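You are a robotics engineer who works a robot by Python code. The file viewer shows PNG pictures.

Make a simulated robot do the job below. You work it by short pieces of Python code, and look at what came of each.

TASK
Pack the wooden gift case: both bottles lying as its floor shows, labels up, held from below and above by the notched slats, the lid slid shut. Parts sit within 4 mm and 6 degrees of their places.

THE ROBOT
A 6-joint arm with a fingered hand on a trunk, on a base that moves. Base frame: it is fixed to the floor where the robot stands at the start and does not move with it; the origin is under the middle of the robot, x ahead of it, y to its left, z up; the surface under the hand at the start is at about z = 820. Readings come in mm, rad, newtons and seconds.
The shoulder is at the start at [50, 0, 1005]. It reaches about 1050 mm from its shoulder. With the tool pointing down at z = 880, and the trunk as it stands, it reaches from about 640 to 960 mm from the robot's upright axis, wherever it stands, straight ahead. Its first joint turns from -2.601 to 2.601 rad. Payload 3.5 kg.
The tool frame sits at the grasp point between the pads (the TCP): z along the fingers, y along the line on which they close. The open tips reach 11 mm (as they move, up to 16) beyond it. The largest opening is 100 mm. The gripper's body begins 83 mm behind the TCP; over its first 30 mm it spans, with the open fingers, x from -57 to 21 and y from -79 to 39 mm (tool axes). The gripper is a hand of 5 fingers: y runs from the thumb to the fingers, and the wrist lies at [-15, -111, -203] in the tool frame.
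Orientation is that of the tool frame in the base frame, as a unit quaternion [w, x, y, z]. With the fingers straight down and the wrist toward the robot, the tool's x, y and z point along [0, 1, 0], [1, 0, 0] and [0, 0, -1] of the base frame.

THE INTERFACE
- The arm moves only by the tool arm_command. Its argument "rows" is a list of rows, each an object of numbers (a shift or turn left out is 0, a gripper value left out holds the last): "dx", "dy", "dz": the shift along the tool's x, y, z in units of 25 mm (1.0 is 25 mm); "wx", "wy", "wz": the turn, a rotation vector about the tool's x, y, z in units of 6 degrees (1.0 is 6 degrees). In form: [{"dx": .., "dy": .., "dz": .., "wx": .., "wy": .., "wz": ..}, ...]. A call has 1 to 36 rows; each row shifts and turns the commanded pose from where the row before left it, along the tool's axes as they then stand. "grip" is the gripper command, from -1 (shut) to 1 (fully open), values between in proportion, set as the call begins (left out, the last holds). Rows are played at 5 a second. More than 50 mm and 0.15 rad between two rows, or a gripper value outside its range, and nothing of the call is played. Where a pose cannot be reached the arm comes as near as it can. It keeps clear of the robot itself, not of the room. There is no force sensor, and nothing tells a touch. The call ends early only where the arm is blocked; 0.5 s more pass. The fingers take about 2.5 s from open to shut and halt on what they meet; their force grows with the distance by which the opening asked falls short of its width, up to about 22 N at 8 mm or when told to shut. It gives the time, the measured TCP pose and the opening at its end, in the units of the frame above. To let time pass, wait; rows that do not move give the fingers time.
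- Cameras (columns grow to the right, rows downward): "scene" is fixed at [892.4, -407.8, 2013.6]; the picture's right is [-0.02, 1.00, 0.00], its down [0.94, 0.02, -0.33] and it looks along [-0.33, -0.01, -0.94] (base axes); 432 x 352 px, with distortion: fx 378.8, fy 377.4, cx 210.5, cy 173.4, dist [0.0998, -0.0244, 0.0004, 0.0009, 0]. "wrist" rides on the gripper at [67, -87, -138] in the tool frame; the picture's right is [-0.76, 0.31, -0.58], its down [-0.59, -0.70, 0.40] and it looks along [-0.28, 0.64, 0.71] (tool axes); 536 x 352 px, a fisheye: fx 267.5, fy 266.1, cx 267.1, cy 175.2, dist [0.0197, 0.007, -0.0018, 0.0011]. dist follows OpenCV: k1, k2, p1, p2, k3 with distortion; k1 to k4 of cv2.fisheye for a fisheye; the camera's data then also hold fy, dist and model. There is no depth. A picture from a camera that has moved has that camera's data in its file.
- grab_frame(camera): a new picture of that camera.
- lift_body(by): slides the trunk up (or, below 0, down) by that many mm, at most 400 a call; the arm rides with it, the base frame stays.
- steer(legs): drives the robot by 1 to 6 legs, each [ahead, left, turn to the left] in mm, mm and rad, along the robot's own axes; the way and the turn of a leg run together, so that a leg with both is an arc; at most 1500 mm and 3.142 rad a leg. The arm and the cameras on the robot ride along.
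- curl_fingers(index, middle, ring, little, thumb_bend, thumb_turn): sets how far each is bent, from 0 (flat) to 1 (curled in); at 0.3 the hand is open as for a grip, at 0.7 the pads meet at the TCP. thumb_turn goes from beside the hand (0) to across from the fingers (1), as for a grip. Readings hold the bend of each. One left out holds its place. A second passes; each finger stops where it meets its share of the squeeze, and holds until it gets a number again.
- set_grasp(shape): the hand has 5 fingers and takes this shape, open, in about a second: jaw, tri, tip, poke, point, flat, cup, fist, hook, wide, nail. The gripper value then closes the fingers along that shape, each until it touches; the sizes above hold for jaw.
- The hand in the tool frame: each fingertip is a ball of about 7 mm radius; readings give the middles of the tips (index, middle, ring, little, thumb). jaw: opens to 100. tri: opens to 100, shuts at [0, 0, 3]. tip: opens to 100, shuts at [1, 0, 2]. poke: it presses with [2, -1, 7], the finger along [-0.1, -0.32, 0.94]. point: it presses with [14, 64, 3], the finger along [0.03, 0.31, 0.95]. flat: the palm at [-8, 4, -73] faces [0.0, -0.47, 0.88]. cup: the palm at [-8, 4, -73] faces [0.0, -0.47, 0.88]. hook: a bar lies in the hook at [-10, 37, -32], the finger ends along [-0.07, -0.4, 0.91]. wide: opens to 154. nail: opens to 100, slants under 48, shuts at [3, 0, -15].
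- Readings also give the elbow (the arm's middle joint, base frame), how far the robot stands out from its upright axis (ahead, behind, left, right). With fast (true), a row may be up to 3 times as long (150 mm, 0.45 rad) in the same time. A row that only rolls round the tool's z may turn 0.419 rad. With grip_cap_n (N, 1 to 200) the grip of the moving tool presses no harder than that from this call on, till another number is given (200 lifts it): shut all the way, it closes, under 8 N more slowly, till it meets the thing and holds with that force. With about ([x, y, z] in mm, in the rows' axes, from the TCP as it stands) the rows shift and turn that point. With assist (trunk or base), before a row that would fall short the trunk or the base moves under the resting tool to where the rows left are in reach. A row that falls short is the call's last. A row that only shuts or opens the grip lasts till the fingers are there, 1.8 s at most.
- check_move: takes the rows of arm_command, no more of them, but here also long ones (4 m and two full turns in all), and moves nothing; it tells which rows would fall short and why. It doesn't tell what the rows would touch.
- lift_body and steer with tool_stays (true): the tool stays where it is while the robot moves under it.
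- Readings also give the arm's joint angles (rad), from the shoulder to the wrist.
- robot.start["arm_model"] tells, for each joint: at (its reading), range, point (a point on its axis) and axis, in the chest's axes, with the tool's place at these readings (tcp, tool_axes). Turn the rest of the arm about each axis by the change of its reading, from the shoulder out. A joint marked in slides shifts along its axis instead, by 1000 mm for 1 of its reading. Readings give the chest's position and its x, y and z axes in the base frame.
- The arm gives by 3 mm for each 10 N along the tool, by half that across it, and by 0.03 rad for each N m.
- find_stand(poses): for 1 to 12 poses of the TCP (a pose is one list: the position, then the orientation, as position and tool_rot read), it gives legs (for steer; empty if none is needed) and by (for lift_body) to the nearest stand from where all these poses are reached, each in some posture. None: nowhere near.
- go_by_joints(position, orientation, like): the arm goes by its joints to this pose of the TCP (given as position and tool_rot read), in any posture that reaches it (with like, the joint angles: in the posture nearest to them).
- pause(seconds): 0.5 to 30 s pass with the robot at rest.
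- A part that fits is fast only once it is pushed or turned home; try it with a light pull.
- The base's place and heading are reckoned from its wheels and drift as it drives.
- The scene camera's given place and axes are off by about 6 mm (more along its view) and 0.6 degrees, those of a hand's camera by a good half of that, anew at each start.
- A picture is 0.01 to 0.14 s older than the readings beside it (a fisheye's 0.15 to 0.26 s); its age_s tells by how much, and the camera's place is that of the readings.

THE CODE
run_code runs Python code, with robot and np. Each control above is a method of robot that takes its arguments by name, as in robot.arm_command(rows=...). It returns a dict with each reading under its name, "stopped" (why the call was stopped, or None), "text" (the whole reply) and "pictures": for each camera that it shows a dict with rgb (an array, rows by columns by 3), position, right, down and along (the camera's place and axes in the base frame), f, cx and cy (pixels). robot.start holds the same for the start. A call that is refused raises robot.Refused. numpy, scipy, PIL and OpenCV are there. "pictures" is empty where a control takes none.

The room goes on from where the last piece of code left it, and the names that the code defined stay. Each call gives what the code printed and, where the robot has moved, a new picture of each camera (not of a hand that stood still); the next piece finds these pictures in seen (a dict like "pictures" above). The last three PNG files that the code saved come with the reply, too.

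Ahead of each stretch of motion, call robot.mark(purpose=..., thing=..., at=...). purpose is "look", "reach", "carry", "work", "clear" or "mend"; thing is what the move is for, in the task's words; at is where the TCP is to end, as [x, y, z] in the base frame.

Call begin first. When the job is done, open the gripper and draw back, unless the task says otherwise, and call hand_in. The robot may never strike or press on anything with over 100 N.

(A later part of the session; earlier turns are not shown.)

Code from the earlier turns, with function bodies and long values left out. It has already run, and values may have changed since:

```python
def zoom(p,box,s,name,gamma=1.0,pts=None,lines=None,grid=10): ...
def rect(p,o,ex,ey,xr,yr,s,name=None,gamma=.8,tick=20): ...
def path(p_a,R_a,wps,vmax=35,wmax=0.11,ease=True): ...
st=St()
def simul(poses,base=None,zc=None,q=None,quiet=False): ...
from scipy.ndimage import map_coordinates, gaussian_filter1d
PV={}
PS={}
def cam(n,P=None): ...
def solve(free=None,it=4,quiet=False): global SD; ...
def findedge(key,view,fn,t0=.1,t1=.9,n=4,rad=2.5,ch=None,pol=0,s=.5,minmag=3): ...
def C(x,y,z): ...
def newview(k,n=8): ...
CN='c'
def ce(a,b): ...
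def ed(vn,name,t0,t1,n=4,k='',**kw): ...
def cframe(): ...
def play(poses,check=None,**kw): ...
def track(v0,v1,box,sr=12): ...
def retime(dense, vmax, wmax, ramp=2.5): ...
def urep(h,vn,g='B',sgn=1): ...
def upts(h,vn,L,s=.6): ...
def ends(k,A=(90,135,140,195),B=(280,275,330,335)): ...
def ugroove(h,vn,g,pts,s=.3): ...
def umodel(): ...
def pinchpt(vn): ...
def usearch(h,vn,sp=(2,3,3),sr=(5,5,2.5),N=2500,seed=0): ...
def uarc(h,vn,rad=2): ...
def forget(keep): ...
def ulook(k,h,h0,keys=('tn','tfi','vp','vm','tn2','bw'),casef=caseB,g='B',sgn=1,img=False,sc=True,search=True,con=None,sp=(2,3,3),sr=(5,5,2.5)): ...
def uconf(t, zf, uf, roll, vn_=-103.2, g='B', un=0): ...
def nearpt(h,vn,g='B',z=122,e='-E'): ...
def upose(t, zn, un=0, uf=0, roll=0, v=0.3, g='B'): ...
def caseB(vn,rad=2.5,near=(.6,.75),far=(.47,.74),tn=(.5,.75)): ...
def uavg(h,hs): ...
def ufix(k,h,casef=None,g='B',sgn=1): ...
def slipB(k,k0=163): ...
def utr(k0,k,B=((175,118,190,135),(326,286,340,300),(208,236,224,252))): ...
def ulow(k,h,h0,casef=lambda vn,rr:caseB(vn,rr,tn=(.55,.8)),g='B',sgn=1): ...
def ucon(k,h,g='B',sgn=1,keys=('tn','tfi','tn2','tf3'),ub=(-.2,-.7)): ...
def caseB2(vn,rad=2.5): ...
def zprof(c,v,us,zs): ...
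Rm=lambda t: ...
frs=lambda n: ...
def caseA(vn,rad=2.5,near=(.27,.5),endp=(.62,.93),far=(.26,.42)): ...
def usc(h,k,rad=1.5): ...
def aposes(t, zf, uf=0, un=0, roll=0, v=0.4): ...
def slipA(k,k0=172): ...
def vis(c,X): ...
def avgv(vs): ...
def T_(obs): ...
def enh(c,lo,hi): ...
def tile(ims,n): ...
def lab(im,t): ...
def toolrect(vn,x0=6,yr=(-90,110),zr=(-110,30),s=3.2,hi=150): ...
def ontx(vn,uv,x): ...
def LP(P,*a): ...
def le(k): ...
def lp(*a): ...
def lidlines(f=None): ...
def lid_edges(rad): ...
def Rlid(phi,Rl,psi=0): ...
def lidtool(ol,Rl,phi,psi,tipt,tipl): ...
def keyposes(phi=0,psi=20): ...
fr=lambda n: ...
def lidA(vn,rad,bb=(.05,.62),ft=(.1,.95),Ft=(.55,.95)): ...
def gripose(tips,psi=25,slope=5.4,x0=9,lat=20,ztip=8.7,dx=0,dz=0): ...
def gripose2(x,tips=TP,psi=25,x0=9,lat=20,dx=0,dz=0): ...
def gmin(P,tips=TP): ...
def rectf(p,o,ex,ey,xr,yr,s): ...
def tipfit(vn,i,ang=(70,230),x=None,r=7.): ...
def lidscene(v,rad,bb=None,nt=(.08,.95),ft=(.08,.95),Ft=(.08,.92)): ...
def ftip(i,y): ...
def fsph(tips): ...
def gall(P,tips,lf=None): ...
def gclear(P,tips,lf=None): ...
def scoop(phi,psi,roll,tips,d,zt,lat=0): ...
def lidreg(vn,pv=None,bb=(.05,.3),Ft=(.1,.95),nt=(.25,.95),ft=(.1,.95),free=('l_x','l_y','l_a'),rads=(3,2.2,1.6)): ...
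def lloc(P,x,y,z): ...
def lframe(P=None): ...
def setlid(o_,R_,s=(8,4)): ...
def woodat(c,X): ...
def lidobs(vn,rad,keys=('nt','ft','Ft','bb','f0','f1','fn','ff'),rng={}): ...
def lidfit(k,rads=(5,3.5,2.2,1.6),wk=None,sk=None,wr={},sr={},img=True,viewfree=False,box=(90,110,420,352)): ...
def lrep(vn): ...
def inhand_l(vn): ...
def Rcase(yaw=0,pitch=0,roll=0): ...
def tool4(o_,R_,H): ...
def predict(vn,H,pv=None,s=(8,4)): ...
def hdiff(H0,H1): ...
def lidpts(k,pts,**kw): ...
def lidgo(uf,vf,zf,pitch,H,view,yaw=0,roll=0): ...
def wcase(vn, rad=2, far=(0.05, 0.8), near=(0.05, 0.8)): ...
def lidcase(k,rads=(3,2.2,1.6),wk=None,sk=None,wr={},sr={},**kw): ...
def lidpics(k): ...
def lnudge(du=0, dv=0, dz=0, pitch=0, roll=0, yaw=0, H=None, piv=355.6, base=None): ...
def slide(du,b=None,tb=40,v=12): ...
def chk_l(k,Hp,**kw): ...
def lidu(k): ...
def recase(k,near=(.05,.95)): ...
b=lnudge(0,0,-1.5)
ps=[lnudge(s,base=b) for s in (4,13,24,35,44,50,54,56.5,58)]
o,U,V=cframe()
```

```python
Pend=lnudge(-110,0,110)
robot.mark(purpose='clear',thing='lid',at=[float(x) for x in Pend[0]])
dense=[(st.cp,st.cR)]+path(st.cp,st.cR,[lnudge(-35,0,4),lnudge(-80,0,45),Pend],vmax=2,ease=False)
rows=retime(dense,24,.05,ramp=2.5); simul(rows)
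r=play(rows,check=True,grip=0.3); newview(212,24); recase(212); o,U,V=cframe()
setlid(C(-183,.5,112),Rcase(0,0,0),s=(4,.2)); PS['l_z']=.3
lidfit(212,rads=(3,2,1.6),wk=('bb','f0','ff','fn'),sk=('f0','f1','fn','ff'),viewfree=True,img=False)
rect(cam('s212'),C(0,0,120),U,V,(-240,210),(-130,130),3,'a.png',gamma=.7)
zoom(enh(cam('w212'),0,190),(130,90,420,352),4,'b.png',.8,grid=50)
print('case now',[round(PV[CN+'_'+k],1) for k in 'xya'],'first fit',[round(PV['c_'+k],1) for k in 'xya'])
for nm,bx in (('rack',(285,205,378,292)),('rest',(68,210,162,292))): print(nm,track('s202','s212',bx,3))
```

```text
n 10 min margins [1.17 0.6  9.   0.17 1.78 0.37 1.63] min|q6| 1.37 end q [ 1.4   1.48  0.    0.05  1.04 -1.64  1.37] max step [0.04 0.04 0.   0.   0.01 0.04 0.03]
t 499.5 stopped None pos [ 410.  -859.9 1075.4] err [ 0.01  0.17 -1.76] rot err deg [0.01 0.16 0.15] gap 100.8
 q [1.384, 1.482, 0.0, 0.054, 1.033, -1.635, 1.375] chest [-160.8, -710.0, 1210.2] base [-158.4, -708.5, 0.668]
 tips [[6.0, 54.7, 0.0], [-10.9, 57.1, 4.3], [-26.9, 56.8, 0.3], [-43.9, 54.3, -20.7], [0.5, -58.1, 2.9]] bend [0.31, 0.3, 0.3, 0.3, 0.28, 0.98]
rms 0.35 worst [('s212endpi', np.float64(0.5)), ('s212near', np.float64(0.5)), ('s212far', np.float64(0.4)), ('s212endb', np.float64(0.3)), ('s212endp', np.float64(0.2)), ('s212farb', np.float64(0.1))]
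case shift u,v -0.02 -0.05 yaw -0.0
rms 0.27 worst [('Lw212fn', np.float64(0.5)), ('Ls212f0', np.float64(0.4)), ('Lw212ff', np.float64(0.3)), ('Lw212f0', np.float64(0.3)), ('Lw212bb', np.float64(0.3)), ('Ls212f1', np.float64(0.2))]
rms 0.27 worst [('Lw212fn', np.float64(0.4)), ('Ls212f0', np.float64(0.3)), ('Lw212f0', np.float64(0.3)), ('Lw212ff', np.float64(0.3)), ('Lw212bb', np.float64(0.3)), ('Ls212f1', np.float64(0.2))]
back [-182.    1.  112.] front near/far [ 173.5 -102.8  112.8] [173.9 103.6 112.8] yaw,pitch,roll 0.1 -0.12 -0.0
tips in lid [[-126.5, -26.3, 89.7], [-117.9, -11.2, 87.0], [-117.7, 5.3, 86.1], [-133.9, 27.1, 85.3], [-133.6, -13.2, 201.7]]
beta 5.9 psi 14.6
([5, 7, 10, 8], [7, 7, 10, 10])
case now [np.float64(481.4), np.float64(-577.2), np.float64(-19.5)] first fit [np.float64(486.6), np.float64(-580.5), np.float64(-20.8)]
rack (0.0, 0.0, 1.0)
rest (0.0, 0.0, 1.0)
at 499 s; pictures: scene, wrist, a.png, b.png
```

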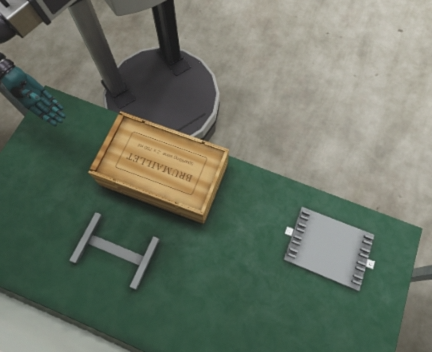

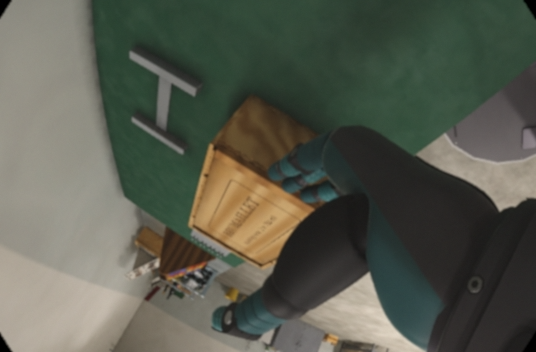

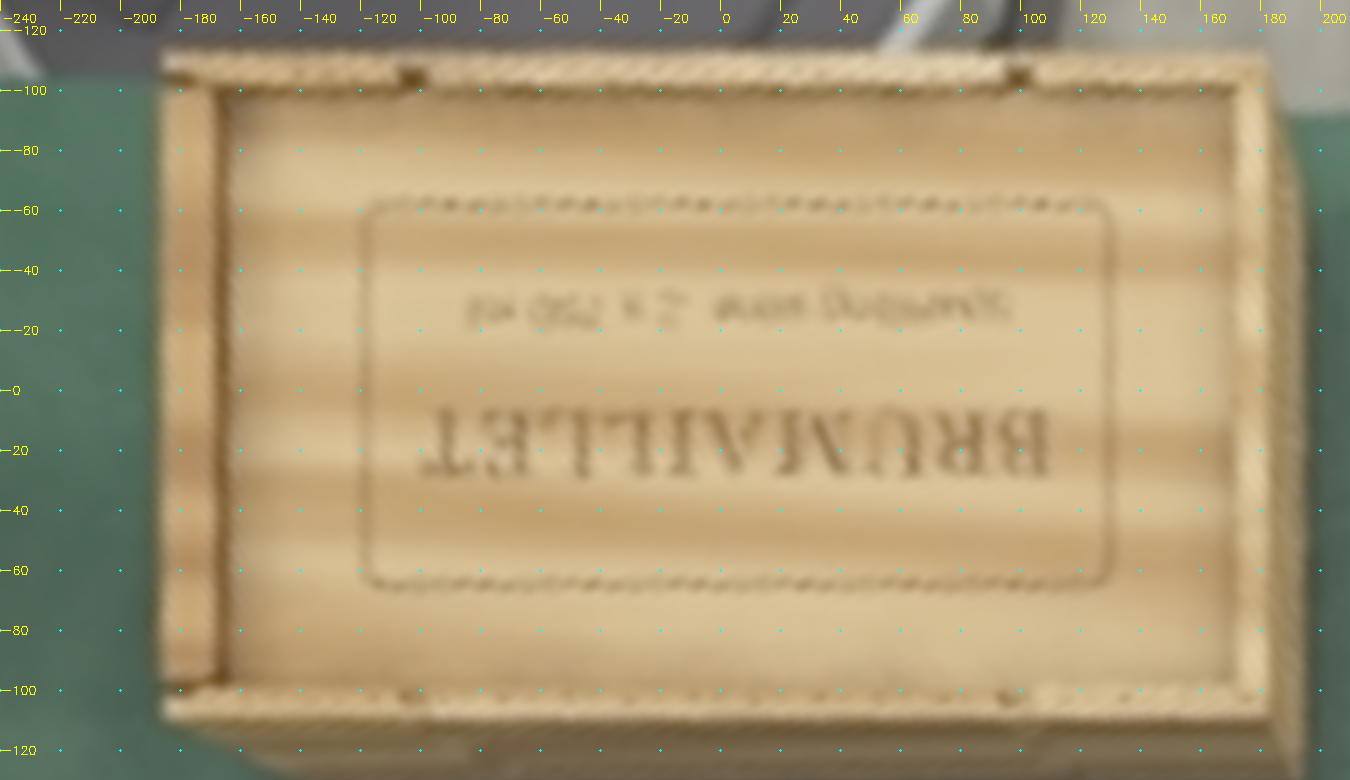

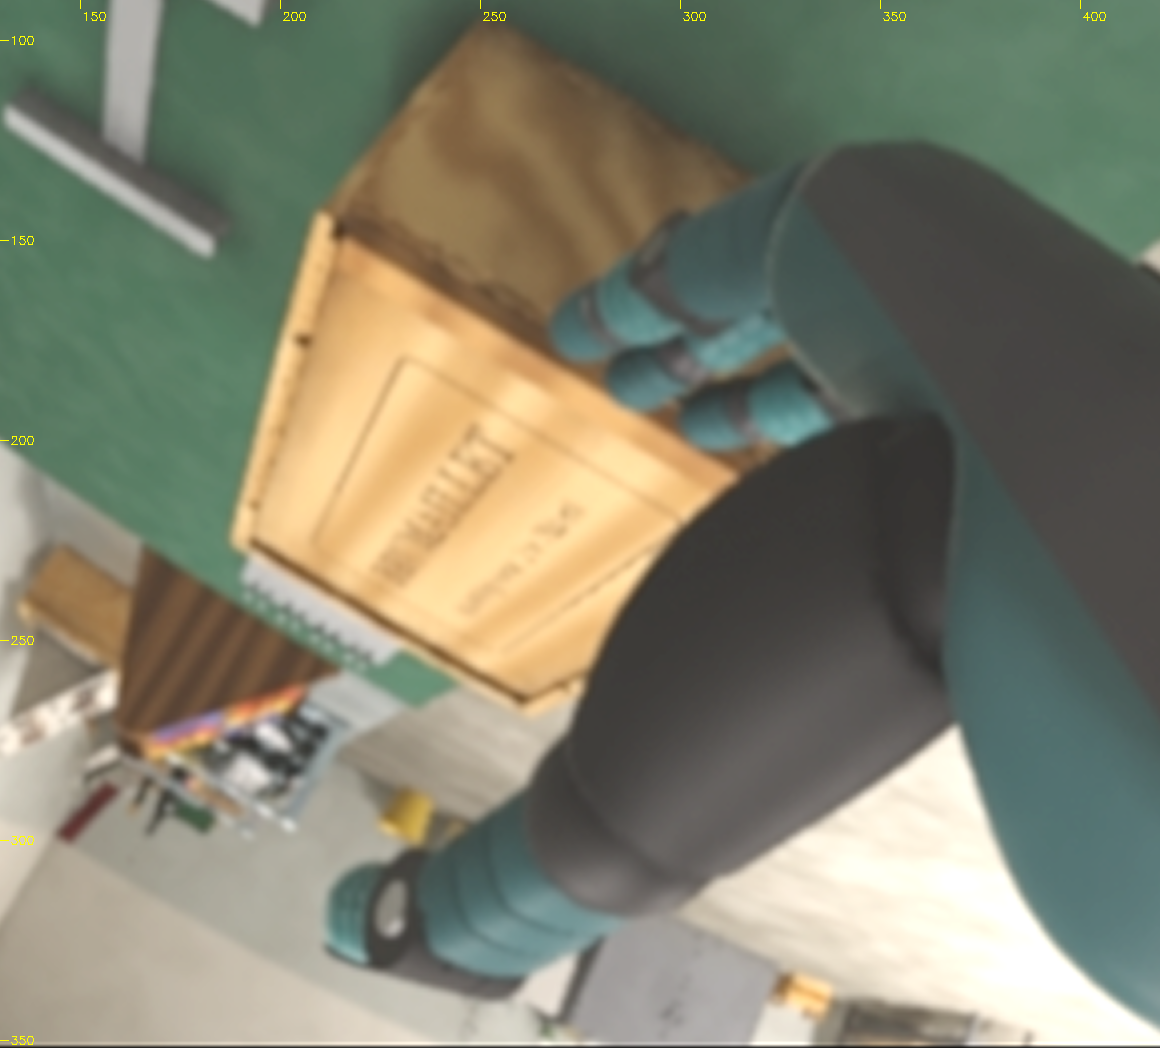

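Request:
hand_in()

```text
Handed in.
```

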